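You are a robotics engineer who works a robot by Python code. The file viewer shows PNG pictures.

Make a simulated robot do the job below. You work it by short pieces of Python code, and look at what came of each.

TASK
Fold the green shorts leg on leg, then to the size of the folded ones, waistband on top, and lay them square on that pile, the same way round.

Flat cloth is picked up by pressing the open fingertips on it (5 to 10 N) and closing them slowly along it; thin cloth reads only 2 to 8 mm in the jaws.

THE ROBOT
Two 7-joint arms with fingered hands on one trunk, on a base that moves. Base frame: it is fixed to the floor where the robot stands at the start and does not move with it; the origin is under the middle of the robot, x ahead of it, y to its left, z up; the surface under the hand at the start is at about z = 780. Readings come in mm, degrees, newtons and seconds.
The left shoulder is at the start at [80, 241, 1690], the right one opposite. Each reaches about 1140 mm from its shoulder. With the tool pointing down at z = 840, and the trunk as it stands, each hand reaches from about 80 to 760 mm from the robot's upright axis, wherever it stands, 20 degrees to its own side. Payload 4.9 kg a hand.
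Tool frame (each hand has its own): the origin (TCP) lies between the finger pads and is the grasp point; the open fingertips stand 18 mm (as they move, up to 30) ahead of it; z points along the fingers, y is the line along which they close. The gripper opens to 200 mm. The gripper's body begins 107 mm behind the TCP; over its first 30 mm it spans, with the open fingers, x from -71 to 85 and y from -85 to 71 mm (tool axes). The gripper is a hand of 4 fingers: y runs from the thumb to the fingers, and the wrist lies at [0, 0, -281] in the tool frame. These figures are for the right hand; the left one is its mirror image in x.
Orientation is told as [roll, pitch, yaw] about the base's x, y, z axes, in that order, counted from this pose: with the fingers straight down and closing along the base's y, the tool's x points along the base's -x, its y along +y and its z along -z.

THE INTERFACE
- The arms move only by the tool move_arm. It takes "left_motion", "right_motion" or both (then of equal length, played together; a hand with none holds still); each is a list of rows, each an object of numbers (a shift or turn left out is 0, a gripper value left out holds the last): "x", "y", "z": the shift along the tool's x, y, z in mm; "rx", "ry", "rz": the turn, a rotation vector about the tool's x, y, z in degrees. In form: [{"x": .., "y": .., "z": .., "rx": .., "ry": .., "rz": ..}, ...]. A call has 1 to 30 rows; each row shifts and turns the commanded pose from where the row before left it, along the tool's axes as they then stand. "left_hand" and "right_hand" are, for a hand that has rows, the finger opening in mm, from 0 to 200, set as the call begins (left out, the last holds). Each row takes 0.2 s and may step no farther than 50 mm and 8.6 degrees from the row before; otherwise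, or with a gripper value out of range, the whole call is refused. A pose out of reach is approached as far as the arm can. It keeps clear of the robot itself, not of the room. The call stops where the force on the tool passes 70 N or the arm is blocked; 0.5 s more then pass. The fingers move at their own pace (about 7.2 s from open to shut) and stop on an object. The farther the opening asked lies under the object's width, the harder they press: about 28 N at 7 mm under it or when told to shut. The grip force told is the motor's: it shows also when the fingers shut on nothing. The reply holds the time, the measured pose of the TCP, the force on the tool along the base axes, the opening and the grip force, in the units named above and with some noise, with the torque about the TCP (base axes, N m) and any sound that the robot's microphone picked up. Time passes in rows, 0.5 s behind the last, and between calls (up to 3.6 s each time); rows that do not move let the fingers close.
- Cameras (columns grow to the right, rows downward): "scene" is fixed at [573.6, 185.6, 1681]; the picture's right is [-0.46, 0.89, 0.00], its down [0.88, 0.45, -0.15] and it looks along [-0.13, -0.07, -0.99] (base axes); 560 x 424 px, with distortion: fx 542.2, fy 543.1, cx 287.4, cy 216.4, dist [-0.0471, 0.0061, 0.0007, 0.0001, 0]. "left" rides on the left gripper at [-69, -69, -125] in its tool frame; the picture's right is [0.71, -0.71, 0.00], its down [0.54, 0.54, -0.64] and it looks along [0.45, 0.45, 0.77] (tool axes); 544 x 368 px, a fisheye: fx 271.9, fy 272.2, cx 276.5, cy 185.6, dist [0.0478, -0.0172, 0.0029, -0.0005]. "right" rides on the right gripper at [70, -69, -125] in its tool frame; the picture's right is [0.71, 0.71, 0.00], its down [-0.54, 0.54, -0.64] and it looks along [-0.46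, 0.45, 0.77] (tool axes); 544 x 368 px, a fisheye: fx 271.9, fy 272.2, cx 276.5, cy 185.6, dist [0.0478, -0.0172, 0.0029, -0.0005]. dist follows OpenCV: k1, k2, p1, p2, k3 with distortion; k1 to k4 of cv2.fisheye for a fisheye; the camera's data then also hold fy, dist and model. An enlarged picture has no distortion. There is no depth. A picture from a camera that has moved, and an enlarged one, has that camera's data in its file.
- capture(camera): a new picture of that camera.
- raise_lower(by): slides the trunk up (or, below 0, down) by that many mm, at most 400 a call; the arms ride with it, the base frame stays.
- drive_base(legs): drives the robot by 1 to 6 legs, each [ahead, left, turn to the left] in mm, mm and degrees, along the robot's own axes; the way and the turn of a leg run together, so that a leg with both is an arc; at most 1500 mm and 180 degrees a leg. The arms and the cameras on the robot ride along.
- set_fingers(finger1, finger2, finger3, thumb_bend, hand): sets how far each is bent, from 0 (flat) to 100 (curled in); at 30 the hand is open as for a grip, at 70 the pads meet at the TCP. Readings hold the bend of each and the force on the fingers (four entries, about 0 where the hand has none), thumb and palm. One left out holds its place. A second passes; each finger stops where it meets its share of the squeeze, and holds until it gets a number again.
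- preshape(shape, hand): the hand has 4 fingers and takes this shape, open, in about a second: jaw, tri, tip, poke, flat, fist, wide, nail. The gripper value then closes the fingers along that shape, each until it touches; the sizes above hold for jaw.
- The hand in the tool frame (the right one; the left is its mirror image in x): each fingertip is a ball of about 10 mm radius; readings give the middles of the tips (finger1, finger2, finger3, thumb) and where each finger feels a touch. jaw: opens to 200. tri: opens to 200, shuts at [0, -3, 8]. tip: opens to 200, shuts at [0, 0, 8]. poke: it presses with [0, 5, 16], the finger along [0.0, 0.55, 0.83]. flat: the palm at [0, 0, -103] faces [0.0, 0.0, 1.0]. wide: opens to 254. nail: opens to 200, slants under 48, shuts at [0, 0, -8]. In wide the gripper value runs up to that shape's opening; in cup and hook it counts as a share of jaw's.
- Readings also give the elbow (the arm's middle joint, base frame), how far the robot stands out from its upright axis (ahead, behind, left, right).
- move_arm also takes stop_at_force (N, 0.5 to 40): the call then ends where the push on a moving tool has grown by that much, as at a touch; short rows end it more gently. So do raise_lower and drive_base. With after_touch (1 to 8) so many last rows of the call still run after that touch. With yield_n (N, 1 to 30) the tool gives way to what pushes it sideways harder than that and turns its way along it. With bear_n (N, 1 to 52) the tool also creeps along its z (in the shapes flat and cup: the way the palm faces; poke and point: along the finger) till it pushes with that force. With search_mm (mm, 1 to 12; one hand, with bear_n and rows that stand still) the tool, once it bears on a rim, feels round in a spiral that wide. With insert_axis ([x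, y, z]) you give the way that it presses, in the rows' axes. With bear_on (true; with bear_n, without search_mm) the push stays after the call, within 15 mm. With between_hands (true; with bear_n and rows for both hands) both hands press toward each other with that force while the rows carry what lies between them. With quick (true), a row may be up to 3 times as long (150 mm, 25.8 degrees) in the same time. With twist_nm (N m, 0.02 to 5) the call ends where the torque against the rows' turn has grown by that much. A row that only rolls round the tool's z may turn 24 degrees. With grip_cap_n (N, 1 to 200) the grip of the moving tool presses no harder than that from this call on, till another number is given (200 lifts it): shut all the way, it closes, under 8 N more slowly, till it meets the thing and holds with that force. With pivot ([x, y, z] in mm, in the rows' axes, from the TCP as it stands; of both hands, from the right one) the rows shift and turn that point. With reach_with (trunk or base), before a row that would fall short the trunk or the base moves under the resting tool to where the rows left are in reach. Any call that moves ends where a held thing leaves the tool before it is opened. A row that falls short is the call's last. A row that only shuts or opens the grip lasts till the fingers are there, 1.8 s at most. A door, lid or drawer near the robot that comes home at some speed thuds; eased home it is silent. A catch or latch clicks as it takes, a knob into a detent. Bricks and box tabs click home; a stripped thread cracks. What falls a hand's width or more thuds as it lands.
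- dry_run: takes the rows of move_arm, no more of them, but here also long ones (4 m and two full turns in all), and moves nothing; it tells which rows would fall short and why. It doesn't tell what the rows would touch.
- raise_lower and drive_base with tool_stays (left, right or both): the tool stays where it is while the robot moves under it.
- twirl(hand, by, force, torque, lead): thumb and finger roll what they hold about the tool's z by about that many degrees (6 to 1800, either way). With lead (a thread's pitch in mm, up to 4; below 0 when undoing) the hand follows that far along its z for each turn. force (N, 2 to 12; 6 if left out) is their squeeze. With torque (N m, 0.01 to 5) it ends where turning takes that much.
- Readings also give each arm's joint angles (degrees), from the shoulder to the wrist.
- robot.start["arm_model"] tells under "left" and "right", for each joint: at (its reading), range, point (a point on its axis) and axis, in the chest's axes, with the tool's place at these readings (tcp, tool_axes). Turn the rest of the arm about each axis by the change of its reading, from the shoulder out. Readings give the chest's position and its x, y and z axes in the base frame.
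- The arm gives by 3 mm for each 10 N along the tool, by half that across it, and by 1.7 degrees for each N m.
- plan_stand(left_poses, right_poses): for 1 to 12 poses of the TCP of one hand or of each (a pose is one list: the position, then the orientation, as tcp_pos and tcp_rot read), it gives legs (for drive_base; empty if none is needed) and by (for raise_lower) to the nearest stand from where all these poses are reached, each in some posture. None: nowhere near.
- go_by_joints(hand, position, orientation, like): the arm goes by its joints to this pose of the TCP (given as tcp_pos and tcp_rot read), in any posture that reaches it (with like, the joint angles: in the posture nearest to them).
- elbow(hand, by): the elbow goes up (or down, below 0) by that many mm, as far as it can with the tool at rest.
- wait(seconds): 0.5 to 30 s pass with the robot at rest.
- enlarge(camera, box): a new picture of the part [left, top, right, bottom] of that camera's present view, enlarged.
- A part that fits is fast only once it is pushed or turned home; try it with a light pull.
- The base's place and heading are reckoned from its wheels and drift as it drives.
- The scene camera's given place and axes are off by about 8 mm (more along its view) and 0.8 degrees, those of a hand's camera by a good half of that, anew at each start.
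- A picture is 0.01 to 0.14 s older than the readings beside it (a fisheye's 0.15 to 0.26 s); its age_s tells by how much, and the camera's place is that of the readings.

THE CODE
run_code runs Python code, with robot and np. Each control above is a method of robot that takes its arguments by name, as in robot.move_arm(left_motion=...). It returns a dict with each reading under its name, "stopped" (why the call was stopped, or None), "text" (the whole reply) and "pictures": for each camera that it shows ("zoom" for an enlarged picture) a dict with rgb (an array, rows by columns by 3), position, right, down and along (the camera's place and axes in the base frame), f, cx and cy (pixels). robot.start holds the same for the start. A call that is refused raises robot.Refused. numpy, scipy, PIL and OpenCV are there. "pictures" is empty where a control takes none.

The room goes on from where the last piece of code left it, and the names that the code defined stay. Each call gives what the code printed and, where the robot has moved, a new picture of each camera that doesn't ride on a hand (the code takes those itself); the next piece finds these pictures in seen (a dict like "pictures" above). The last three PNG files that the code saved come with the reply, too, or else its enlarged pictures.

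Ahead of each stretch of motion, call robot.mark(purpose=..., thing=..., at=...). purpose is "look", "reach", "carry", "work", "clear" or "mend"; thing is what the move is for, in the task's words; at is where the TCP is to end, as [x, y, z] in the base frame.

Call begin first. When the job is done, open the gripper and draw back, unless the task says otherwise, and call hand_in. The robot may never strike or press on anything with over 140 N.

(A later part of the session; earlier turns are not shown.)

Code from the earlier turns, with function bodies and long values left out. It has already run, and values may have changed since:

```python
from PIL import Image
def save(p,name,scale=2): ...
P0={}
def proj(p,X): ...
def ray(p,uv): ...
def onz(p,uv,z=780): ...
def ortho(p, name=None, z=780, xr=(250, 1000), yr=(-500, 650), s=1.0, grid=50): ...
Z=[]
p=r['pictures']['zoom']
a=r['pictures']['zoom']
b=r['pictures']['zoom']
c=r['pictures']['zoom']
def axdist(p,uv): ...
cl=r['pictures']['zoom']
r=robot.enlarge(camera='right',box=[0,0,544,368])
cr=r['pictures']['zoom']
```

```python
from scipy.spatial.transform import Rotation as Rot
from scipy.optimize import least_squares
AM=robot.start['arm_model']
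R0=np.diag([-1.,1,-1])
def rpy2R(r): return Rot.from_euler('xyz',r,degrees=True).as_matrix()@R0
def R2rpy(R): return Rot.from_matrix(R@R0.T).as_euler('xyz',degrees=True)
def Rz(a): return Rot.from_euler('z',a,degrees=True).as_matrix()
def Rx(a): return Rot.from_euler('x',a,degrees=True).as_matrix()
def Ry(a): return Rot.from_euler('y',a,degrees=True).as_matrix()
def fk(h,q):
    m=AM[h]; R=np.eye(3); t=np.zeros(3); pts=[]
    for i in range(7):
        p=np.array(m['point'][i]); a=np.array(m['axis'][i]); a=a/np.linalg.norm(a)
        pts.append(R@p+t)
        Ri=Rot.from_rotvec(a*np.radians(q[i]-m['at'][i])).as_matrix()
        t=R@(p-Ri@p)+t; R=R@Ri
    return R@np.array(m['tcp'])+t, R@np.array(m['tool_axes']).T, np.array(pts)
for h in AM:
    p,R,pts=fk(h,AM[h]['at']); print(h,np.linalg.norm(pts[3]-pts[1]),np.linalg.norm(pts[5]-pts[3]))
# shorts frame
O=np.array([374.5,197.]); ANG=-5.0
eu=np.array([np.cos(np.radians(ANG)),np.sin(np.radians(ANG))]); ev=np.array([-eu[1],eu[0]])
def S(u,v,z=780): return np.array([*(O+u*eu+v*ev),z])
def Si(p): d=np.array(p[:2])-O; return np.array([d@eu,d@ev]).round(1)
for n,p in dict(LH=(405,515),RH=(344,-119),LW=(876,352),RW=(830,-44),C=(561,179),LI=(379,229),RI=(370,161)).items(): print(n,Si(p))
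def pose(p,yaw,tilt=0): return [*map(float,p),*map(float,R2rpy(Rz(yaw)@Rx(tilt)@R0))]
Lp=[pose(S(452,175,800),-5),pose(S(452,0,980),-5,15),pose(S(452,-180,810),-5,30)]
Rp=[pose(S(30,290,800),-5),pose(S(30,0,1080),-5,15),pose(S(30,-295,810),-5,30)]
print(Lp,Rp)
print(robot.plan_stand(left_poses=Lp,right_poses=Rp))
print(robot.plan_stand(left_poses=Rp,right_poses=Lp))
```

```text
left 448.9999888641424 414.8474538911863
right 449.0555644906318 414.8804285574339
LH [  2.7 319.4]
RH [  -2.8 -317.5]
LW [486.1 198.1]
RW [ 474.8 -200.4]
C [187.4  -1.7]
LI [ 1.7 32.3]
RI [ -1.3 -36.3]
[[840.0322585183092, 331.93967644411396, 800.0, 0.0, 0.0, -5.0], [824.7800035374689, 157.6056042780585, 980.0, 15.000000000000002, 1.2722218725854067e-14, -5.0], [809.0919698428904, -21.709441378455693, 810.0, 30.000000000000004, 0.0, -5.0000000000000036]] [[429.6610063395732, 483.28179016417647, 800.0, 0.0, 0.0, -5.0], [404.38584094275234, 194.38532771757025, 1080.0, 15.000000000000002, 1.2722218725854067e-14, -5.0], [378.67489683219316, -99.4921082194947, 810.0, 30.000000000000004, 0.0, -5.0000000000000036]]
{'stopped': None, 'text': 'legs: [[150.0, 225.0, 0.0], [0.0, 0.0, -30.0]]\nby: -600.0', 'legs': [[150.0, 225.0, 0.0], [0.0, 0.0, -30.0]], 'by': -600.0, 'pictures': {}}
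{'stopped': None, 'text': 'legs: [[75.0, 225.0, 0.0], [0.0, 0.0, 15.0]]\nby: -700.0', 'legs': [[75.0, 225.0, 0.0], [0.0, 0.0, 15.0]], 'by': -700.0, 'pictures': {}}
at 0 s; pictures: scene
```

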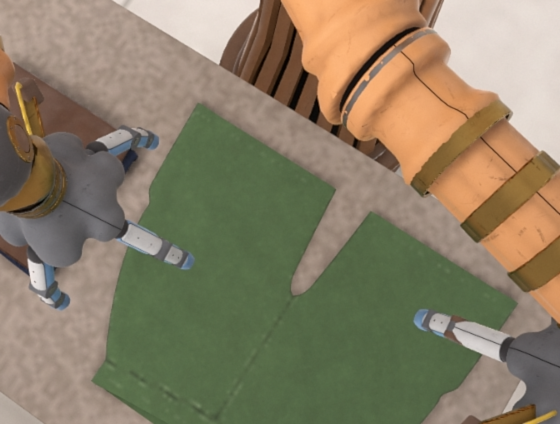

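```python
def rows_from(p,R,poses):
    rows=[]
    for (p2,R2) in poses:
        d=R.T@(np.array(p2)-p); rv=Rot.from_matrix(R.T@R2).as_rotvec(degrees=True)
        rows.append(dict(x=float(d[0]),y=float(d[1]),z=float(d[2]),rx=float(rv[0]),ry=float(rv[1]),rz=float(rv[2])))
        p,R=np.array(p2,float),R2
    return rows
def TR(yaw,tilt=0): return Rz(yaw)@Rx(tilt)@R0
st=robot.start
def cur(h,r): return np.array(r[h+'_tcp_pos'],float),rpy2R(r[h+'_tcp_rot'])
def hypo(poses,b):
    bx,by,th,dz=b; Q=Rz(-th)
    return [(Q@(np.array(p)-np.array([bx,by,dz])),Q@R) for p,R in poses]
def foldpath(u,v0,v1,n=8,z0=800,z1=810,tilt=30):
    out=[]
    for i in range(n+1):
        s=i/n; th=np.pi*s; L=v0+(v1-v0)*s; k=0.97+0.03*abs(np.cos(th))-0.10*abs(np.sin(2*th))
        out.append((S(u,L*k*np.cos(th),z0+(z1-z0)*s+L*k*np.sin(th)),TR(-5,tilt*max(0,(s-0.4)/0.6))))
    return out
Wp=[(S(452,175,900),TR(-5))]+foldpath(452,175,180); Hp=[(S(30,290,900),TR(-5))]+foldpath(30,290,295)
for b in [(50,150,-20,-300),(50,150,-20,-400),(50,200,-25,-400),(50,100,-15,-400),(30,150,-10,-450),(50,150,-30,-300)]:
    l=rows_from(*cur('left',st),hypo(Wp,b)); r_=rows_from(*cur('right',st),hypo(Hp,b))
    try: print(b,robot.dry_run(left_motion=l,right_motion=r_)['text'])
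    except Exception as e: print(b,e)
```

```text
(50, 150, -20, -300) left hand would fall short: row 7 (row 7: the arm would meet the other arm; short by 12.0 mm and 1.0 degrees; another posture of the arm reaches the last pose; with reach_with the robot looks for a place from which the rows are in reach)
right hand would fall short: row 6, 7 (row 6: the arm would meet the other arm; short by 33.0 mm and 2.0 degrees; another posture of the arm reaches the last pose; with reach_with the robot looks for a place from which the rows are in reach)
left fingertips at the last pose, as now bent (base frame): [[876.0, 131.0, 1105.0], [745.0, 194.0, 1159.0], [664.0, 74.0, 1104.0], [795.0, 10.0, 1050.0]]
right fingertips at the last pose, as now bent (base frame): [[286.0, -146.0, 1103.0], [367.0, -27.0, 1158.0], [497.0, -90.0, 1104.0], [417.0, -210.0, 1049.0]]
(50, 150, -20, -400) left hand would fall short: row 8 (row 8: the arm would meet the other arm; short by 12.0 mm and 1.0 degrees; another posture of the arm reaches the last pose; with reach_with the robot looks for a place from which the rows are in reach)
right hand would fall short: row 6, 7, 8 (row 6: the arm would meet the other arm; short by 103.0 mm and 4.0 degrees; another posture of the arm reaches the last pose; with reach_with the robot looks for a place from which the rows are in reach)
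left fingertips at the last pose, as now bent (base frame): [[876.0, 131.0, 1205.0], [745.0, 194.0, 1259.0], [663.0, 74.0, 1204.0], [795.0, 10.0, 1150.0]]
right fingertips at the last pose, as now bent (base frame): [[286.0, -146.0, 1203.0], [367.0, -27.0, 1258.0], [497.0, -90.0, 1204.0], [416.0, -210.0, 1149.0]]
(50, 200, -25, -400) left hand would fall short: row 8 (row 8: the arm would meet the other arm; short by 41.0 mm and 4.0 degrees; another posture of the arm reaches the last pose; with reach_with the robot looks for a place from which the rows are in reach)
right hand would fall short: row 5, 6, 7, 8 (row 5: the arm would meet the other arm; short by 22.0 mm and 0.0 degrees; another posture of the arm reaches the last pose; with reach_with the robot looks for a place from which the rows are in reach)
left fingertips at the last pose, as now bent (base frame): [[882.0, 162.0, 1205.0], [746.0, 213.0, 1259.0], [676.0, 86.0, 1204.0], [812.0, 34.0, 1150.0]]
right fingertips at the last pose, as now bent (base frame): [[319.0, -166.0, 1203.0], [389.0, -40.0, 1258.0], [524.0, -92.0, 1204.0], [454.0, -218.0, 1149.0]]
(50, 100, -15, -400) left hand would fall short: row 9 (row 9: the arm would meet the other arm; short by 62.0 mm and 6.0 degrees; another posture of the arm reaches the last pose; with reach_with the robot looks for a place from which the rows are in reach)
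right hand would fall short: row 6, 7, 8, 9 (row 6: the arm would meet the other arm; short by 65.0 mm and 3.0 degrees; another posture of the arm reaches the last pose; with reach_with the robot looks for a place from which the rows are in reach)
left fingertips at the last pose, as now bent (base frame): [[871.0, 102.0, 1205.0], [746.0, 177.0, 1259.0], [654.0, 64.0, 1204.0], [779.0, -11.0, 1150.0]]
right fingertips at the last pose, as now bent (base frame): [[260.0, -122.0, 1203.0], [350.0, -11.0, 1258.0], [474.0, -85.0, 1204.0], [384.0, -197.0, 1148.0]]
(30, 150, -10, -450) left hand would fall short: row 7 (row 7: the arm would meet the other arm; short by 12.0 mm and 1.0 degrees; another posture of the arm reaches the last pose; with reach_with the robot looks for a place from which the rows are in reach)
right hand would fall short: row 6, 7, 8, 9, 10 (row 6: the arm would meet the other arm; short by 97.0 mm and 4.0 degrees; another posture of the arm reaches the last pose; with reach_with the robot looks for a place from which the rows are in reach)
left fingertips at the last pose, as now bent (base frame): [[905.0, -20.0, 1255.0], [787.0, 65.0, 1309.0], [686.0, -39.0, 1254.0], [804.0, -124.0, 1200.0]]
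right fingertips at the last pose, as now bent (base frame): [[276.0, -191.0, 1253.0], [376.0, -87.0, 1308.0], [493.0, -172.0, 1254.0], [393.0, -276.0, 1199.0]]
(50, 150, -30, -300) right hand would fall short: row 6, 7 (row 6: the arm would meet the other arm; short by 32.0 mm and 1.0 degrees; another posture of the arm reaches the last pose; with reach_with the robot looks for a place from which the rows are in reach)
left fingertips at the last pose, as now bent (base frame): [[840.0, 281.0, 1104.0], [700.0, 321.0, 1159.0], [641.0, 188.0, 1104.0], [781.0, 148.0, 1049.0]]
right fingertips at the last pose, as now bent (base frame): [[308.0, -94.0, 1103.0], [366.0, 38.0, 1158.0], [505.0, -2.0, 1104.0], [447.0, -134.0, 1049.0]]
at 0 s; pictures: scene
```

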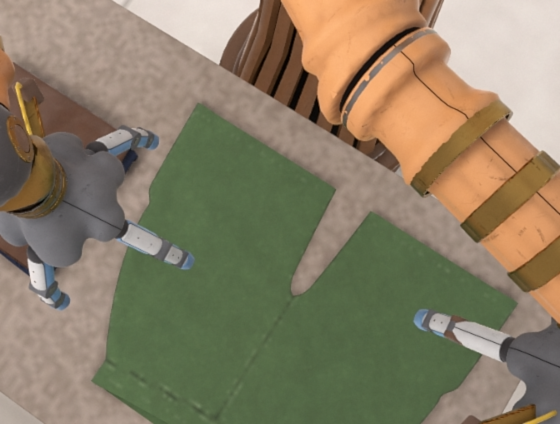

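```python
def foldpath(u,v0,v1,n=8,z0=800,z1=810,tilt=30,s0=0.4,s1=1.0,yaw=-5):
    out=[]
    for i in range(n+1):
        s=i/n; th=np.pi*s; L=v0+(v1-v0)*s; k=0.97+0.03*abs(np.cos(th))-0.10*abs(np.sin(2*th))
        out.append((S(u,L*k*np.cos(th),z0+(z1-z0)*s+L*k*np.sin(th)),TR(yaw,tilt*np.clip((s-s0)/(s1-s0),0,1))))
    return out
def short(t): return ' | '.join(l[:150] for l in t.split('\n') if 'fingertips' not in l)
Wp=[(S(452,175,900),TR(-5))]+foldpath(452,175,180,s0=0.5); Hp=[(S(30,290,900),TR(-5))]+foldpath(30,290,295,tilt=35,s0=0.1,s1=0.5)
for b in [(50,150,-20,-250),(50,150,-20,-300),(50,150,-25,-280),(50,150,-30,-300),(50,180,-30,-350),(50,120,-20,-250),(40,120,-30,-250),(50,200,-20,-350)]:
    l=rows_from(*cur('left',st),hypo(Wp,b)); r_=rows_from(*cur('right',st),hypo(Hp,b))
    try: print(b,short(robot.dry_run(left_motion=l,right_motion=r_)['text']))
    except Exception as e: print(b,e)
```

```text
(50, 150, -20, -250) left hand would fall short: row 10 (row 10: the arm is stretched; short by 4.0 mm and 0.0 degrees; the last pose is in reach with the trunk moved by -
(50, 150, -20, -300) every row is in reach
(50, 150, -25, -280) every row is in reach
(50, 150, -30, -300) right hand would fall short: row 6 (row 6: the arm would meet the other arm; short by 26.0 mm and 3.0 degrees; another posture of the arm reaches the 
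(50, 180, -30, -350) every row is in reach
(50, 120, -20, -250) every row is in reach
(40, 120, -30, -250) every row is in reach
(50, 200, -20, -350) every row is in reach
at 0 s; pictures: scene
```

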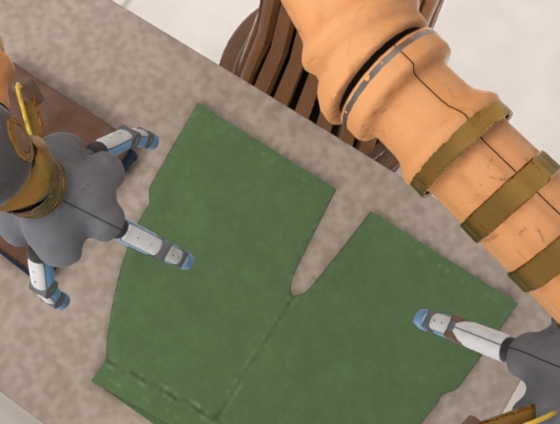

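```python
def TE(yaw,tilt=0): return Rz(ANG)@Ry(-tilt)@Rz(yaw)@R0   # tilt: fingers point ahead
def epath(v,tgt,yaw):
    a=S(206,v,800); t=np.array(tgt,float)
    return [(a+[0,0,100],TE(yaw)),(a,TE(yaw)),(a+[0,0,320],TE(yaw)),(t+[330,-25,320],TE(yaw)),(t+[150,-12,120],TE(yaw,20)),(t,TE(yaw,35))]
for b in [(10,100,-20,-300),(10,100,-25,-330),(12,120,-22,-330),(12,120,-25,-350),(10,80,-20,-300),(15,150,-25,-370),(10,100,-22,-340)]:
    l=rows_from(*cur('left',st),hypo(Wp,b)); r_=rows_from(*cur('right',st),hypo(Hp,b))
    print(b,short(robot.dry_run(left_motion=l,right_motion=r_)['text']))
b=(10,100,-22,-340)
for yl,yr in [(90,90),(-90,-90),(90,-90),(-90,90)]:
    l=rows_from(*cur('left',st),hypo(epath(-30,(447,-202,830),yl),b)); r_=rows_from(*cur('right',st),hypo(epath(-255,(428,-426,830),yr),b))
    print(yl,yr,short(robot.dry_run(left_motion=l,right_motion=r_)['text']))
```

```text
(10, 100, -20, -300) every row is in reach
(10, 100, -25, -330) every row is in reach
(12, 120, -22, -330) every row is in reach
(12, 120, -25, -350) every row is in reach
(10, 80, -20, -300) every row is in reach
(15, 150, -25, -370) right hand would fall short: row 5, 6, 7, 8 (row 5: the arm would meet the other arm; short by 27.0 mm and 3.0 degrees; another posture of the arm rea
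(10, 100, -22, -340) every row is in reach
90 90 left hand would fall short: row 4, 5, 6 (row 4: joint 7 at its end (1 is at the shoulder); short by 83.0 mm and 0.0 degrees; the last pose is in reach | right hand would fall short: row 6 (row 6: the arm would meet the other arm; short by 57.0 mm and 5.0 degrees; another posture of the arm reaches the 
-90 -90 every row is in reach
90 -90 left hand would fall short: row 4, 5, 6 (row 4: joint 7 at its end (1 is at the shoulder); short by 83.0 mm and 0.0 degrees; the last pose is in reach | right hand would fall short: row 6 (row 6: the arm would meet the other arm; short by 57.0 mm and 5.0 degrees; another posture of the arm reaches the 
-90 90 every row is in reach
at 0 s; pictures: scene
```

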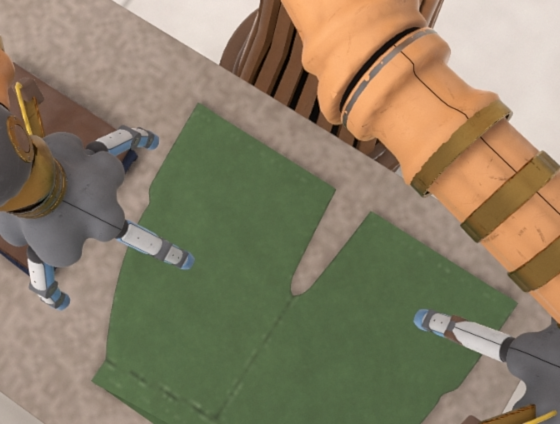

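```python
def show(r,hs=('left','right'),more=False):
    print('t',r['clock'],'stopped',r['stopped'])
    for h in hs:
        print(h,r[h+'_tcp_pos'],r[h+'_tcp_rot'],'F',r[h+'_wrist_force'],'w',r[h+'_width'],'gf',r[h+'_finger_force'],'ff',r[h+'_finger forces'])
        if more: print('   tips',r[h+'_fingertips'],'bend',r[h+'_bend'],'q',r[h+'_joint angles'],'elb',r[h+'_elbow'])
robot.mark(purpose='reach',thing='green shorts',at=[656,304,1100])
r=robot.drive_base(legs=[[-9,104,-22]]); show(r); print(r['robot x, y, heading'])
r=robot.raise_lower(by=-320,tool_stays='both'); show(r,more=True); print(r['chest position'],r['robot x, y, heading'])
last=r
def wide(cam): return robot.enlarge(camera=cam,box=[0,0,544,368])['pictures']['zoom']
WL=wide('left'); WR=wide('right')
ortho(WL,'o_left.png',xr=(280,950),yr=(-250,650),s=1.1)
ortho(WR,'o_right.png',xr=(280,950),yr=(-600,400),s=1.1,z=790)
```

```text
t 2.1 stopped None
left [655.3, 315.6, 1101.3] [0.0, 0.0, -21.4] F [0.2, -1.8, 0.0] w 199.8 gf 0.1 ff [0.1, 0.0, 0.0, 0.0, 0.1, 0.0]
right [533.2, -164.4, 1037.9] [0.0, 0.1, -21.3] F [0.4, -1.6, 2.0] w 199.8 gf 0.0 ff [0.1, 0.0, 0.0, 0.1, 0.0, 0.0]
[7.6, 103.4, -21.1]
t 7.4 stopped None
left [655.3, 314.5, 1102.9] [0.1, 0.0, -21.4] F [-0.6, -1.1, 0.0] w 199.8 gf 0.1 ff [0.1, 0.1, 0.0, 0.1, 0.0, 0.0]
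   tips [[-110.5, 0.3, 8.8], [0.7, 109.4, 7.8], [110.6, -0.5, 8.1], [-0.3, -110.0, 7.7]] bend [30.0, 30.0, 30.0, 30.0] q [-31.2, 68.1, 73.1, 124.2, -79.7, -115.5, 2.7] elb [460.0, -10.0, 1214.0]
right [532.8, -165.3, 1038.9] [0.1, 0.1, -21.3] F [0.0, -1.2, 0.9] w 199.8 gf 0.0 ff [0.0, 0.0, 0.1, 0.1, 0.0, 0.0]
   tips [[109.1, 0.2, 8.0], [0.0, 109.4, 7.5], [-108.4, 0.3, 7.9], [-0.2, -110.0, 8.0]] bend [30.0, 30.0, 30.0, 30.0] q [31.7, 60.3, -73.6, 115.2, 67.4, -115.6, -16.1] elb [267.0, -441.0, 1158.0]
[16.9, 100.7, 1369.3] [7.6, 103.4, -21.1]
at 7 s; pictures: scene, o_left.png, o_right.png
```

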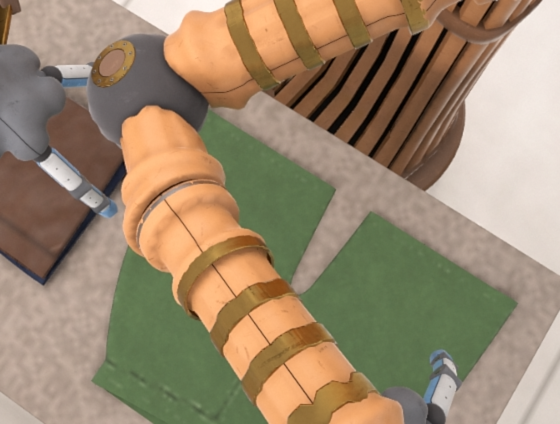

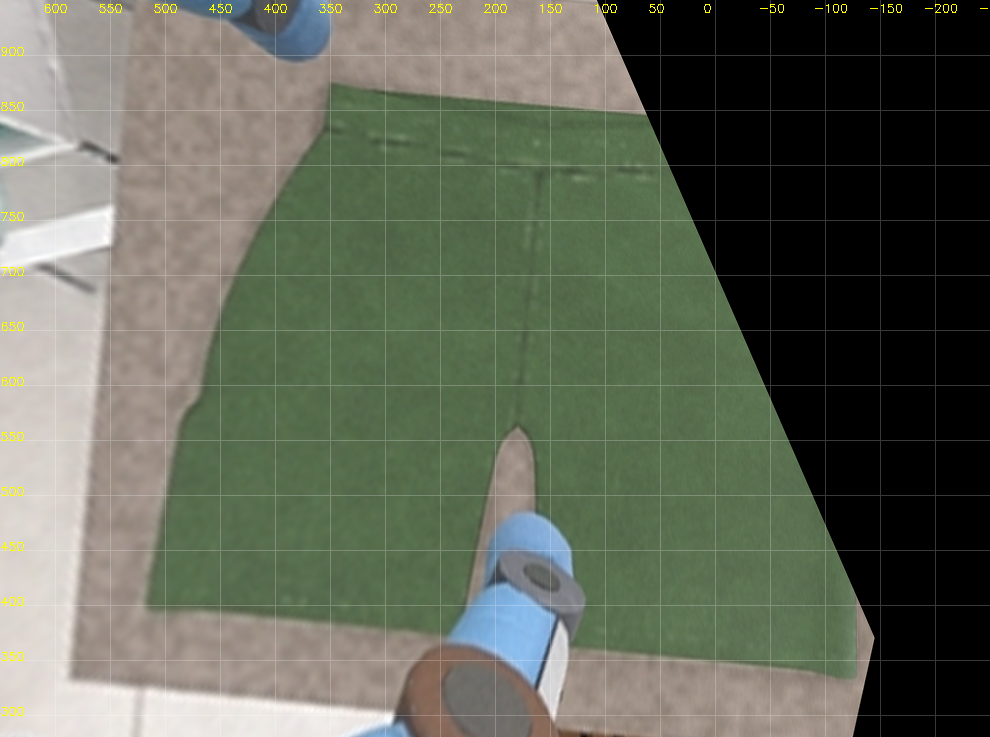

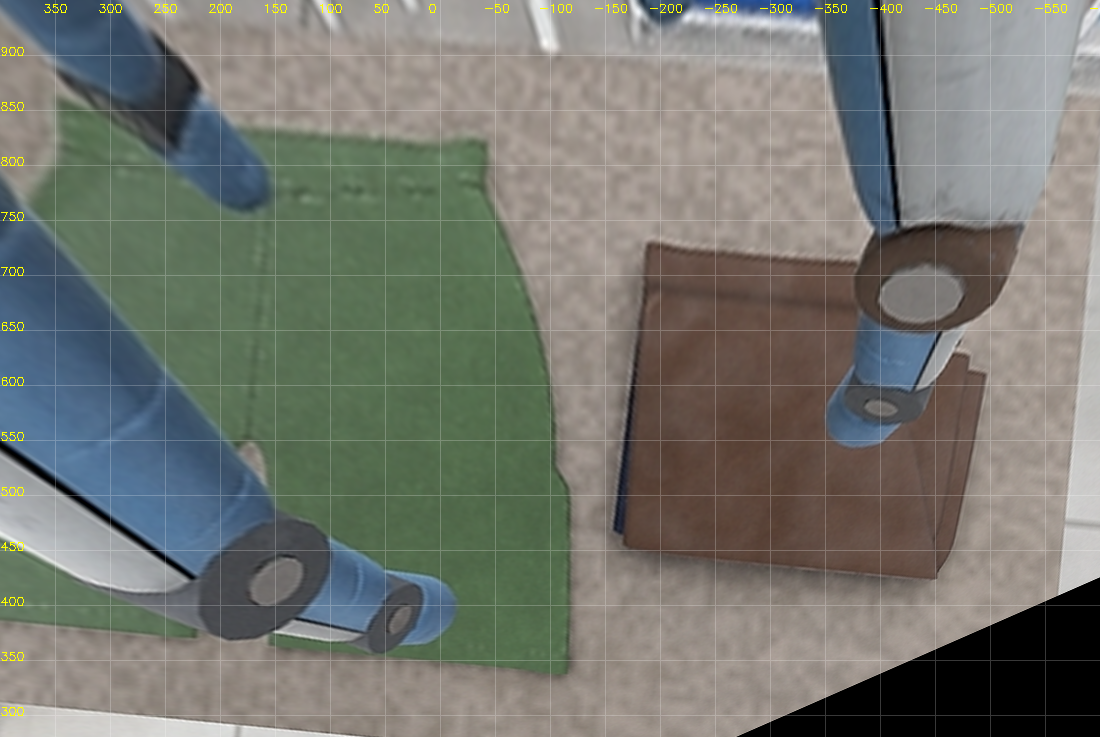

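```python
def chest(r):
    return np.array(r['chest position'],float),np.array(r['chest axes'],float).T
def ik(h,p,R,q0,elb=None,r=None):
    cp,cR=chest(r or last); pc=cR.T@(np.array(p)-cp); Rc=cR.T@R
    rg=np.array(AM[h]['range'])
    def f(q):
        a,B,pts=fk(h,q); e=[*(a-pc),*(Rot.from_matrix(B@Rc.T).as_rotvec()*300)]
        if elb is not None: e+=list(0.01*(cR@pts[3]+cp-np.array(elb)))
        else: e+=list(0.01*(q-np.array(q0)))
        return e
    s=least_squares(f,np.clip(q0,rg[:,0]+.1,rg[:,1]-.1),bounds=(rg[:,0],rg[:,1]))
    a,B,pts=fk(h,s.x); return s.x.round(1),np.linalg.norm(a-pc).round(1),(cR@pts[3]+cp).round(),(cR@pts[5]+cp).round()
for name,(p,R) in [('pre',Wp[0]),('grip',Wp[1]),('apex',Wp[5]),('end',Wp[-1])]:
    for elb in [(500,330,1700),(500,600,1500),(450,700,1200),(500,0,1300)]:
        print(name,elb,ik('left',p,R,[0,60,0,60,0,-60,0],elb))
for name,(p,R) in [('pre',Hp[0]),('grip',Hp[1]),('apex',Hp[5]),('end',Hp[-1])]:
    for elb in [(500,-100,1700),(600,-300,1300),(400,-400,1000)]:
        print(name,elb,ik('right',p,R,last['right_joint angles'],elb))
PZ=robot.enlarge(camera='right',box=[130,0,290,110])['pictures']['zoom']
PZ2=robot.enlarge(camera='right',box=[90,0,250,60])['pictures']['zoom']
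Image.fromarray(PZ['rgb']).save('z1.png');ortho(PZ2,'b.png',z=795,xr=(380,820),yr=(-560,-60),s=2)
```

```text
pre (500, 330, 1700) (array([   2.7,  108.5,  147. ,   84.1, -127.4,  -40.6,   47.2]), np.float64(0.0), array([ 593.,  181., 1478.]), array([ 840.,  332., 1181.]))
pre (500, 600, 1500) (array([   1.1,   38.6,   35.8,   84.1,  -23.7, -115. ,   65.3]), np.float64(0.1), array([ 467.,  216., 1041.]), array([ 840.,  332., 1181.]))
pre (450, 700, 1200) (array([   1.1,   38.6,   35.8,   84.1,  -23.7, -115. ,   65.3]), np.float64(0.1), array([ 467.,  216., 1041.]), array([ 840.,  332., 1181.]))
pre (500, 0, 1300) (array([-16.7,  80.1, 102.7,  84.1, -81.2, -76.5,  36.7]), np.float64(0.0), array([ 544.,   60., 1283.]), array([ 840.,  332., 1181.]))
grip (500, 330, 1700) (array([   3.5,   97.1,  147. ,   76.3, -120.3,  -38.8,   45.1]), np.float64(0.0), array([ 606.,  183., 1389.]), array([ 840.,  332., 1081.]))
grip (500, 600, 1500) (array([  50.4,   92.6, -136.8,   76.3,  107.6,  -45.8,  123.8]), np.float64(0.0), array([ 578.,  492., 1360.]), array([ 840.,  332., 1081.]))
grip (450, 700, 1200) (array([  63.7,   68.2, -100.1,   76.3,   70.6,  -75.7,  123.3]), np.float64(0.0), array([ 505.,  547., 1196.]), array([ 840.,  332., 1081.]))
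grip (500, 0, 1300) (array([-12.6,  77.5, 112.5,  76.3, -82.3, -65.5,  38.4]), np.float64(0.0), array([ 554.,   89., 1257.]), array([ 840.,  332., 1081.]))
apex (500, 330, 1700) (array([ -12.6,  116.9,  147. ,   88. , -134.5,  -42.9,   65.8]), np.float64(0.0), array([ 530.,   86., 1540.]), array([ 825.,  158., 1258.]))
apex (500, 600, 1500) (array([ -24.8,   51.6,   55.4,   88. ,  -45.4, -115. ,   65.9]), np.float64(0.1), array([ 450.,   59., 1110.]), array([ 825.,  158., 1258.]))
apex (450, 700, 1200) (array([ -24.8,   51.6,   55.4,   88. ,  -45.4, -115. ,   65.9]), np.float64(0.1), array([ 450.,   59., 1110.]), array([ 825.,  158., 1258.]))
apex (500, 0, 1300) (array([-33.4,  82.1,  95.4,  88. , -82.2, -84.4,  50.9]), np.float64(0.0), array([ 462.,  -39., 1304.]), array([ 825.,  158., 1258.]))
end (500, 330, 1700) (array([ -27.2,   82.8,  143.2,   39.5, -164. ,  -65.2,  122. ]), np.float64(0.0), array([ 482.,  -14., 1280.]), array([ 797., -162., 1053.]))
end (500, 600, 1500) (array([   3.4,   75.1, -115.2,   39.5,   82.6,  -87.5,  148. ]), np.float64(0.1), array([ 568.,  132., 1237.]), array([ 797., -162., 1053.]))
end (450, 700, 1200) (array([  5.1,  63.2, -80. ,  39.5,  46.8, -99.3, 142.4]), np.float64(0.1), array([ 548.,  147., 1174.]), array([ 797., -162., 1053.]))
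end (500, 0, 1300) (array([ -27.2,   82.8,  143.2,   39.4, -164. ,  -65.3,  122. ]), np.float64(0.0), array([ 482.,  -14., 1280.]), array([ 797., -162., 1053.]))
pre (500, -100, 1700) (array([ -57.6,   96.9, -137.1,   59. ,  125.2,  -55.9,   -3.8]), np.float64(0.1), array([ 342.,  138., 1393.]), array([ 430.,  483., 1181.]))
pre (600, -300, 1300) (array([-48. ,  77.2, -95.3,  59. ,  81.5, -78.9,   2.1]), np.float64(0.1), array([ 368.,   82., 1266.]), array([ 430.,  483., 1181.]))
pre (400, -400, 1000) (array([-51.3,  61. , -62.9,  59. ,  51.4, -95.2,  -5. ]), np.float64(0.1), array([ 326.,   82., 1169.]), array([ 430.,  483., 1181.]))
grip (500, -100, 1700) (array([ -61.7,   87. , -140.9,   48.1,  127.1,  -52.3,   -8.2]), np.float64(0.1), array([ 320.,  158., 1314.]), array([ 430.,  483., 1081.]))
grip (600, -300, 1300) (array([-52.6,  71.6, -99.4,  48.1,  81.9, -70.9,  -2.7]), np.float64(0.1), array([ 337.,  104., 1221.]), array([ 430.,  483., 1081.]))
grip (400, -400, 1000) (array([-54.8,  57.5, -64.6,  48.1,  49.8, -84.9,  -9.1]), np.float64(0.1), array([ 299.,   94., 1144.]), array([ 430.,  483., 1081.]))
apex (500, -100, 1700) (array([   1.9,  124. , -122. ,  130.5,   79.3,  -11.9,   27.7]), np.float64(0.0), array([ 364., -269., 1601.]), array([ 390.,   34., 1319.]))
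apex (600, -300, 1300) (array([ 15. ,  85.2, -94.9, 130.4,  76.5, -55. ,  11.5]), np.float64(0.0), array([ 381., -381., 1328.]), array([ 390.,   34., 1319.]))
apex (400, -400, 1000) (array([ 11.8,  51.8, -74.6, 130.5,  66.3, -89.1,  -0.3]), np.float64(0.0), array([ 320., -312., 1101.]), array([ 390.,   34., 1319.]))
end (500, -100, 1700) (array([  32. ,   94.7, -147. ,  119.6,   91.3,   -6.1,  -38.3]), np.float64(0.1), array([ 284., -497., 1371.]), array([ 365., -260., 1040.]))
end (600, -300, 1300) (array([  32. ,   94.7, -147. ,  119.6,   91.3,   -6.1,  -38.3]), np.float64(0.0), array([ 284., -497., 1371.]), array([ 365., -260., 1040.]))
end (400, -400, 1000) (array([  54.2,   74.4, -128.8,  119.6,   80.4,  -38.1,  -44.3]), np.float64(0.0), array([ 135., -552., 1223.]), array([ 365., -260., 1040.]))
at 7 s; pictures: z1.png, b.png
```

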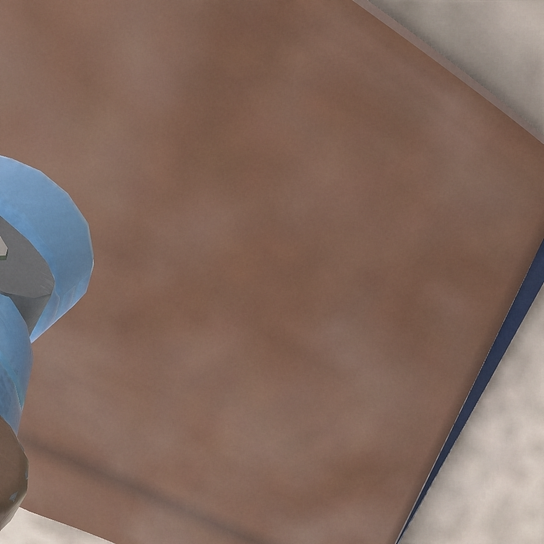

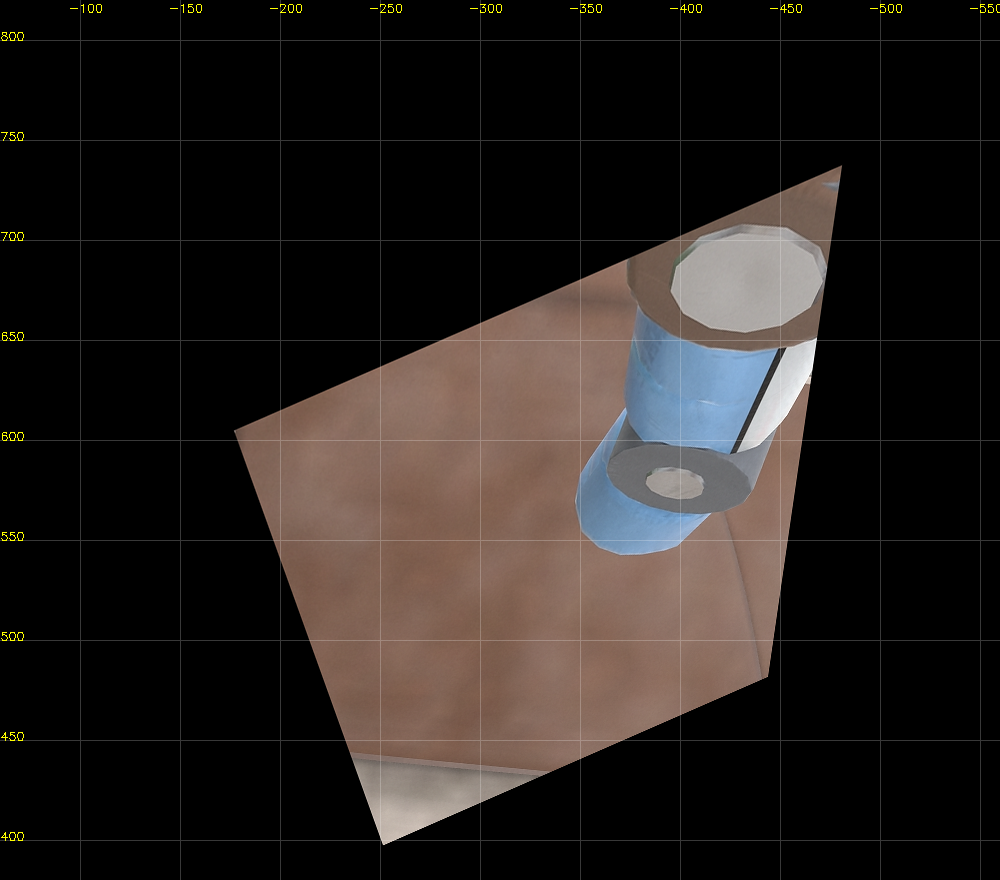

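```python
pre=S(452,172,940)
q1=ik('left',pre,TR(-5),[50,92,-130,80,100,-50,124],(500,650,1400)); print(q1)
q1b=ik('left',pre,TR(-5),[60,80,-110,80,80,-70,124],(450,700,1300)); print(q1b)
q0=np.array(last['left_joint angles']); cp,cR=chest(last)
for s in np.linspace(0,1,9):
    a,B,pts=fk('left',q0+(q1b[0]-q0)*s); print((cR@a+cp).round(),(cR@B)[:,2].round(2),(cR@pts[3]+cp).round())
```

```text
(array([  62.9,   91.6, -111.1,   86.4,   93.1,  -69. ,  128.9]), np.float64(0.0), array([ 533.,  567., 1367.]), array([ 840.,  329., 1221.]))
(array([ 65.8,  80.2, -97.9,  86.4,  80.7, -81.6, 128.2]), np.float64(0.0), array([ 515.,  578., 1288.]), array([ 840.,  329., 1221.]))
[ 650.  317. 1105.] [ 0.  0. -1.] [ 459.  -10. 1213.]
[ 802.  357. 1279.] [ 0.52  0.13 -0.85] [ 520.   46. 1237.]
[ 880.  342. 1478.] [ 0.84  0.17 -0.51] [ 565.  111. 1258.]
[ 906.  257. 1620.] [ 0.97  0.07 -0.23] [ 596.  183. 1275.]
[ 925.  139. 1643.] [ 0.98 -0.1  -0.16] [ 612.  259. 1286.]
[ 953.   57. 1537.] [ 0.91 -0.22 -0.34] [ 613.  338. 1292.]
[ 972.   65. 1342.] [ 0.74 -0.19 -0.65] [ 598.  420. 1293.]
[ 942.  169. 1124.] [ 0.42 -0.07 -0.91] [ 566.  501. 1291.]
[839. 328. 940.] [-0. -0. -1.] [ 515.  578. 1288.]
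at 7 s; pictures: none, as the robot has not moved
```

```python
robot.mark(purpose='reach',thing='green shorts, left leg: waistband corner and hem corner',at=[840,330,800])
r=robot.preshape(shape='tip',hand='left'); r=robot.preshape(shape='tip',hand='right'); last=r; show(r,more=True)
Wp=[(S(452,175,900),TR(-5))]+foldpath(452,175,180,n=16,s0=0.5); Hp=[(S(30,290,900),TR(-5))]+foldpath(30,290,295,n=16,tilt=35,s0=0.1,s1=0.5)
l=rows_from(*cur('left',last),Wp); r_=rows_from(*cur('right',last),Hp)
print(robot.dry_run(left_motion=l,right_motion=r_)['text'])
Wp2=[(S(452,175,900),TR(-5))]+foldpath(452,175,180,n=16,s0=0.5); Hp2=[(S(30,290,900),TR(-5))]+foldpath(30,290,295,n=16,tilt=35,s0=0.3,s1=0.8)
l=rows_from(*cur('left',last),Wp2); r_=rows_from(*cur('right',last),Hp2)
print(robot.dry_run(left_motion=l,right_motion=r_)['text'])
```

```text
t 9.2 stopped None
left [655.0, 314.6, 1102.1] [0.1, 0.0, -21.4] F [-0.5, -0.9, 0.1] w 199.5 gf 0.1 ff [0.1, 0.1, 0.0, 0.0, 0.0, 0.0]
   tips [[-146.1, -0.3, -13.0], [0.7, 109.4, 7.8], [146.5, -0.5, -12.7], [-0.3, -110.0, 7.7]] bend [0.0, 30.0, 0.0, 30.0] q [-31.2, 68.1, 73.2, 124.2, -79.6, -115.5, 2.7] elb [459.0, -10.0, 1214.0]
right [532.7, -165.3, 1038.5] [0.1, 0.1, -21.3] F [0.0, -1.2, 0.8] w 199.8 gf 0.0 ff [0.0, 0.0, 0.1, 0.1, 0.0, 0.0]
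   tips [[142.6, -0.3, -10.7], [0.0, 109.4, 7.5], [-143.2, 0.1, -11.1], [-0.2, -110.0, 8.0]] bend [0.0, 30.0, 0.0, 30.0] q [31.7, 60.3, -73.6, 115.1, 67.3, -115.5, -16.2] elb [267.0, -441.0, 1158.0]
every row is in reach
left fingertips at the last pose, as now bent (base frame): [[953.0, -40.0, 822.0], [817.0, 78.0, 858.0], [662.0, -14.0, 822.0], [800.0, -112.0, 748.0]]
right fingertips at the last pose, as now bent (base frame): [[235.0, -93.0, 819.0], [386.0, -5.0, 866.0], [520.0, -118.0, 819.0], [370.0, -184.0, 741.0]]
left hand would fall short: row 13 (row 13: the arm would meet the other arm; short by 9.0 mm and 1.0 degrees; another posture of the arm reaches the last pose; with reach_with the robot looks for a place from which the rows are in reach)
right hand would fall short: row 9, 10, 11, 12, 13 (row 9: the arm would meet the other arm; short by 9.0 mm and 1.0 degrees; another posture of the arm reaches the last pose; with reach_with the robot looks for a place from which the rows are in reach)
left fingertips at the last pose, as now bent (base frame): [[953.0, -40.0, 822.0], [817.0, 78.0, 858.0], [662.0, -14.0, 822.0], [800.0, -112.0, 748.0]]
right fingertips at the last pose, as now bent (base frame): [[235.0, -93.0, 819.0], [386.0, -6.0, 866.0], [520.0, -118.0, 819.0], [370.0, -184.0, 740.0]]
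at 9 s; pictures: scene
```

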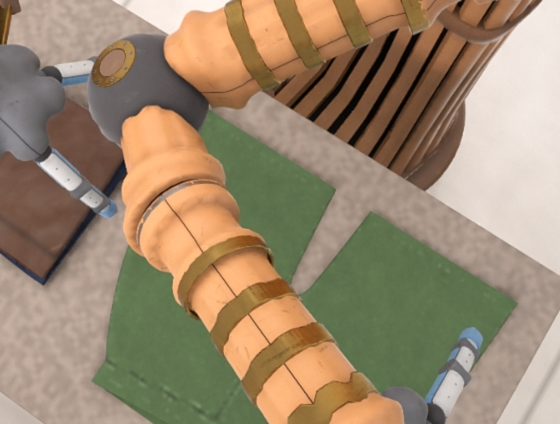

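```python
robot.mark(purpose='reach',thing='green shorts, left waistband corner',at=[840,329,940])
try:
    r=robot.go_by_joints(hand='left',position=[float(x) for x in S(452,172,940)],orientation=[0,0,-5],like=[65.8,80.2,-97.9,86.4,80.7,-81.6,128.2]); last=r; show(r,more=True)
except robot.Refused as e: print('refused',e)
```

```text
t 19.1 stopped None
left [839.9, 328.4, 940.5] [-0.3, 0.0, -5.3] F [0.8, -2.2, -1.9] w 199.5 gf 0.2 ff [0.1, 0.0, 0.0, 0.1, 0.0, 0.0]
   tips [[-146.1, -0.3, -13.0], [0.7, 109.4, 7.8], [146.5, -0.5, -12.7], [-0.3, -110.0, 7.7]] bend [0.0, 30.0, 0.0, 30.0] q [66.8, 78.8, -96.1, 87.7, 79.1, -83.3, 128.2] elb [509.0, 582.0, 1279.0]
right [533.2, -164.1, 1038.5] [0.0, 0.1, -21.3] F [1.6, -3.0, 2.0] w 199.5 gf 0.0 ff [0.1, 0.0, 0.0, 0.1, 0.0, 0.1]
   tips [[146.3, -0.6, -13.3], [0.0, 109.4, 7.5], [-146.1, 0.1, -13.1], [-0.2, -110.0, 8.0]] bend [0.0, 30.0, 0.0, 30.0] q [31.8, 60.2, -73.7, 115.1, 67.3, -115.5, -16.3] elb [266.0, -441.0, 1158.0]
at 19 s; pictures: scene
```

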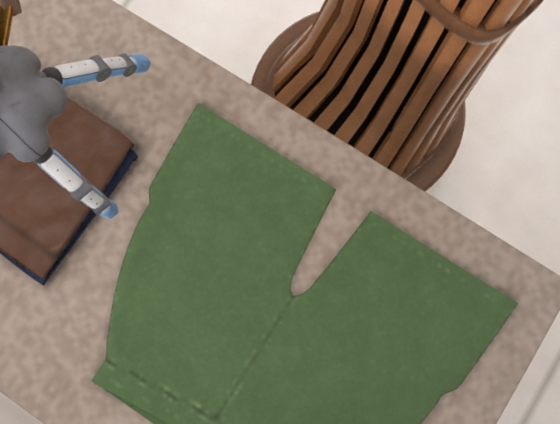

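```python
from scipy.spatial.transform import Slerp
from scipy.interpolate import CubicSpline
SC1=robot.capture(camera='scene')['pictures']['scene']
SCZ_pile=robot.enlarge(camera='scene',box=[0,80,180,300])['pictures']['zoom']
WL1=wide('left'); WR1=wide('right')
def ease(s): return s*s*(3-2*s)
def path(poses,n,easing=True,smooth=True):
    P=np.array([p for p,R in poses],float); Rs=Rot.from_matrix(np.array([R for p,R in poses]))
    d=np.linalg.norm(np.diff(P,axis=0),axis=1)+np.array([ (Rs[i].inv()*Rs[i+1]).magnitude()*200 for i in range(len(P)-1)])+1e-3
    t=np.r_[0,np.cumsum(d)]/d.sum(); t[-1]=1
    s=np.arange(1,n+1)/n
    if easing: s=0.35*s+0.65*ease(s)
    s=np.clip(s,0,1)
    pp=CubicSpline(t,P,bc_type='natural')(s) if (smooth and len(P)>2) else np.stack([np.interp(s,t,P[:,k]) for k in range(3)],1)
    RR=Slerp(t,Rs)(s).as_matrix()
    return list(zip(pp,RR))
def go(L=None,R=None,n=10,dry=False,easing=True,smooth=True,**kw):
    global last
    a={}
    if L is not None: c=cur('left',last); a['left_motion']=rows_from(*c,path([c]+L,n,easing,smooth))
    if R is not None: c=cur('right',last); a['right_motion']=rows_from(*c,path([c]+R,n,easing,smooth))
    if dry: return short(robot.dry_run(**a)['text'])
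    last=robot.move_arm(**a,**kw); return last
Lg=[(S(452,172,865),TR(-5))]; Rg=[(S(90,30,985),TR(-12)),(S(30,288,865),TR(-5))]
print(go(Lg,Rg,n=22,dry=True))
robot.mark(purpose='reach',thing='green shorts, left hem corner and waistband corner',at=[float(x) for x in S(30,288,865)])
r=go(Lg,Rg,n=22,left_hand=60,right_hand=60); show(r,more=True)
HL=robot.capture(camera='left')['pictures']['left']; HR=robot.capture(camera='right')['pictures']['right']
WL=wide('left'); WR=wide('right')
ortho(WL,'o_left.png',xr=(720,950),yr=(200,480),s=3,grid=20)
ortho(WR,'o_right.png',xr=(320,580),yr=(340,620),s=3,grid=20)
save(HR,'z1.png')
```

```text
every row is in reach
t 24.6 stopped None
left [839.5, 328.9, 864.7] [0.3, 0.2, -4.8] F [0.7, -0.1, 0.2] w 60.3 gf 0.0 ff [0.0, 0.0, 0.1, 0.1, 0.0, 0.0]
   tips [[-143.9, 0.6, -11.7], [0.6, 39.0, 8.0], [143.5, -0.3, -10.6], [-0.5, -40.3, 7.2]] bend [0.0, 58.0, 0.0, 58.0] q [65.2, 74.3, -99.9, 83.4, 74.8, -78.9, 127.7] elb [510.0, 566.0, 1242.0]
right [428.6, 481.2, 864.3] [-0.2, -0.1, -5.3] F [0.6, -2.6, 1.9] w 60.3 gf 0.0 ff [0.0, 0.0, 0.0, 0.0, 0.1, 0.1]
   tips [[143.9, -0.7, -10.9], [0.1, 39.5, 7.7], [-143.8, -0.6, -12.0], [-0.2, -40.7, 7.9]] bend [0.0, 58.0, 0.0, 58.0] q [-48.1, 68.4, -84.1, 58.6, 68.1, -83.7, 0.8] elb [352.0, 75.0, 1209.0]
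at 25 s; pictures: scene, o_left.png, o_right.png, z1.png
```

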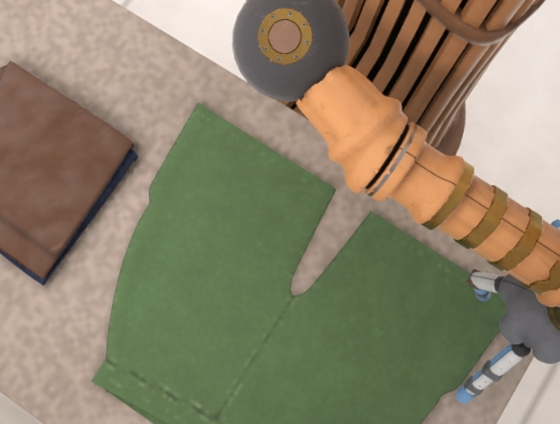

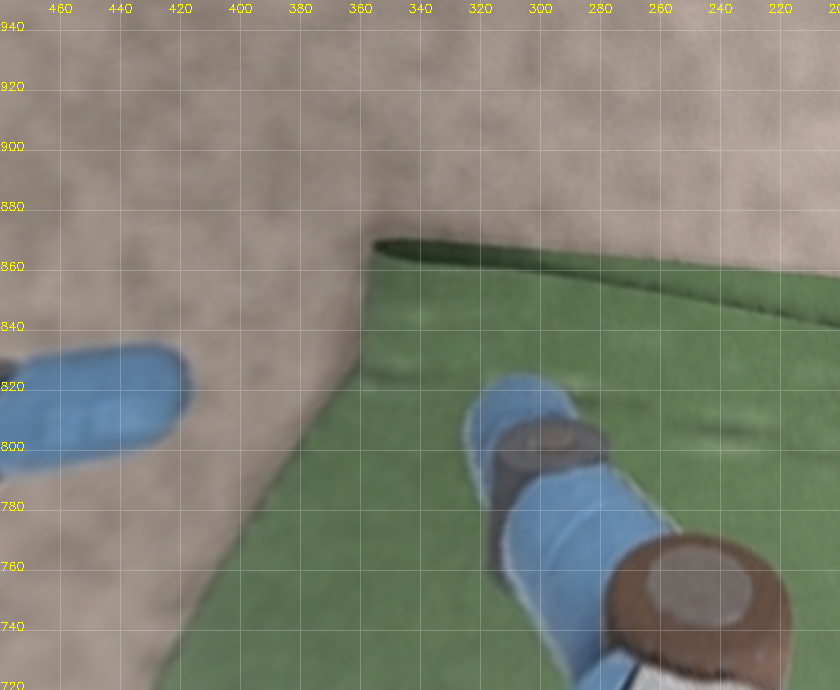

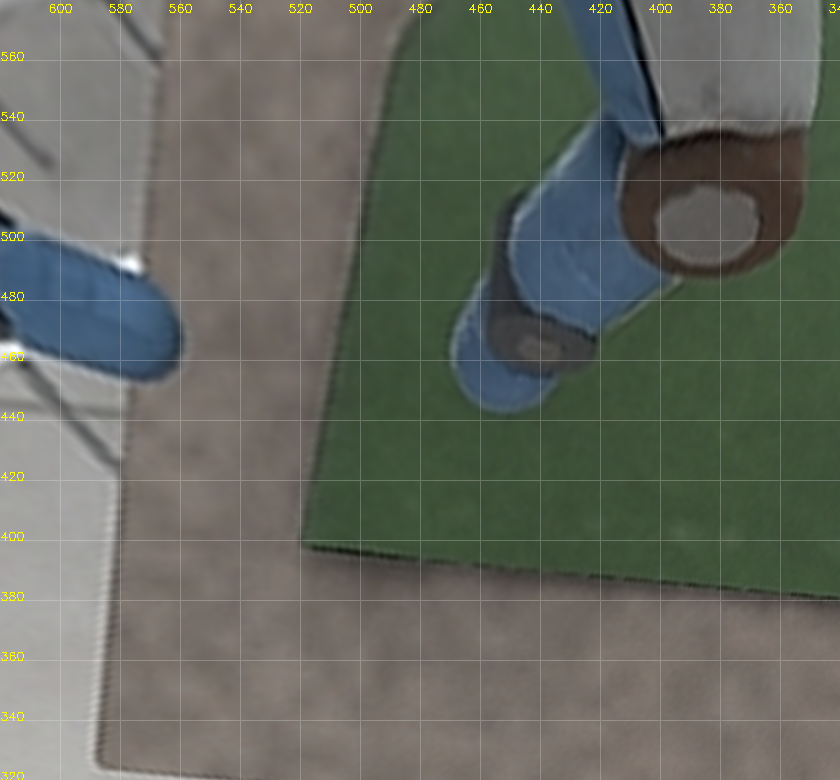

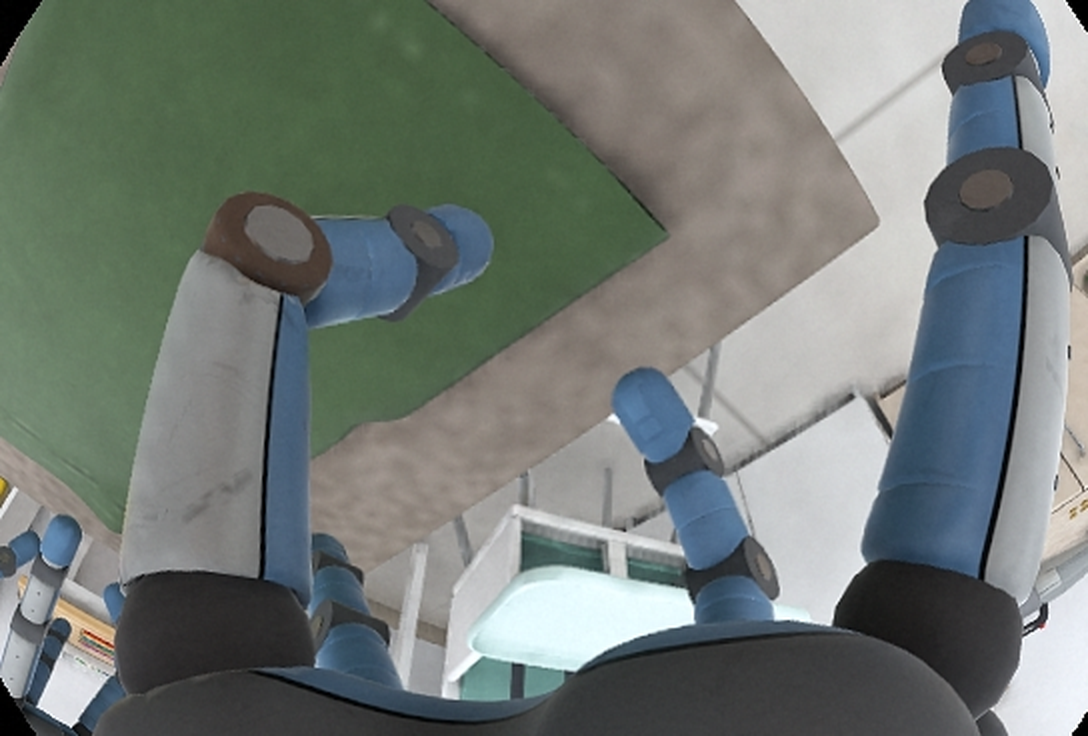

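```python
GW=np.array([842.9,321.8]); GH=np.array([416.6,479.2])
robot.mark(purpose='reach',thing='green shorts, left hem corner and waistband corner',at=[416.6,479.2,800])
r=go([([*GW,812],TR(-5))],[([*GH,812],TR(-5))],n=5,left_hand=44,right_hand=44); show(r)
z=[{}]*8
last=r=robot.move_arm(left_motion=z,right_motion=z,bear_n=7); show(r,more=True); print(r['text'][:600])
def handviews(name,boxL=(190,90,350,250),boxR=(190,90,350,250)):
    a=robot.enlarge(camera='left',box=list(boxL))['pictures']['zoom']; b=robot.enlarge(camera='right',box=list(boxR))['pictures']['zoom']
    Image.fromarray(np.hstack([a['rgb'],b['rgb']])).save(name); return a,b
a,b=handviews('z1.png',(170,70,380,280),(170,70,380,280))
```

```text
t 26.1 stopped None
left [843.5, 321.7, 812.4] [0.1, -0.3, -4.8] F [1.7, -2.7, -0.5] w 43.5 gf 0.1 ff [0.1, 0.0, 0.1, 0.1, 0.0, 0.0]
right [415.8, 479.3, 812.9] [0.1, 0.3, -4.8] F [1.8, -1.7, 0.5] w 42.6 gf 0.1 ff [0.0, 0.1, 0.0, 0.1, 0.0, 0.1]
t 28.1 stopped None
left [843.6, 321.2, 801.1] [-0.2, -0.3, -4.8] F [1.2, -2.8, 8.0] w 44.4 gf 0.1 ff [0.0, 0.0, 0.0, 0.1, 0.0, 0.1]
   tips [[-145.2, -0.1, -13.5], [0.3, 31.5, 8.0], [146.5, 1.4, -13.3], [0.1, -31.1, 8.1]] bend [0.0, 61.0, 0.0, 61.0] q [63.0, 69.7, -101.8, 77.4, 71.8, -74.3, 125.6] elb [511.0, 545.0, 1206.0]
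right [416.3, 479.3, 803.2] [0.1, 0.3, -4.8] F [1.7, -0.9, 2.4] w 42.9 gf 0.0 ff [0.0, 0.0, 0.0, 0.1, 0.1, 0.1]
   tips [[145.7, -0.2, -13.0], [0.1, 31.7, 8.3], [-146.1, -0.3, -13.1], [0.5, -31.2, 8.3]] bend [0.0, 61.0, 0.0, 61.0] q [-49.9, 64.2, -84.4, 54.4, 65.7, -79.2, -1.2] elb [333.0, 79.0, 1178.0]
clock: 28.1
left_tcp_pos: [843.6, 321.2, 801.1]
left_tcp_rot: [-0.2, -0.3, -4.8]
left_wrist_force: [1.2, -2.8, 8.0]
left_mean force: [1.16, -2.6, 3.16]
left_moment: [0.2, 0.37, -0.18]
left_width: 44.4
left_finger_force: 0.1
left_shape: tip
left_bend: [0.0, 61.0, 0.0, 61.0]
left_finger forces: [0.0, 0.0, 0.0, 0.1, 0.0, 0.1]
left_fingertips: [[-145.2, -0.1, -13.5], [0.3, 31.5, 8.0], [146.5, 1.4, -13.3], [0.1, -31.1, 8.1]]
left_joint angles: [63.0, 69.7, -101.8, 77.4, 71.8, -74.3, 125.6]
left_elbow: [511.0, 545.0, 1206.0]
right_tcp_pos: [416.3, 479.3, 803.2]
right_tcp_rot: [0.1, 0.3, -4.8]
right_
at 28 s; pictures: scene, z1.png
```

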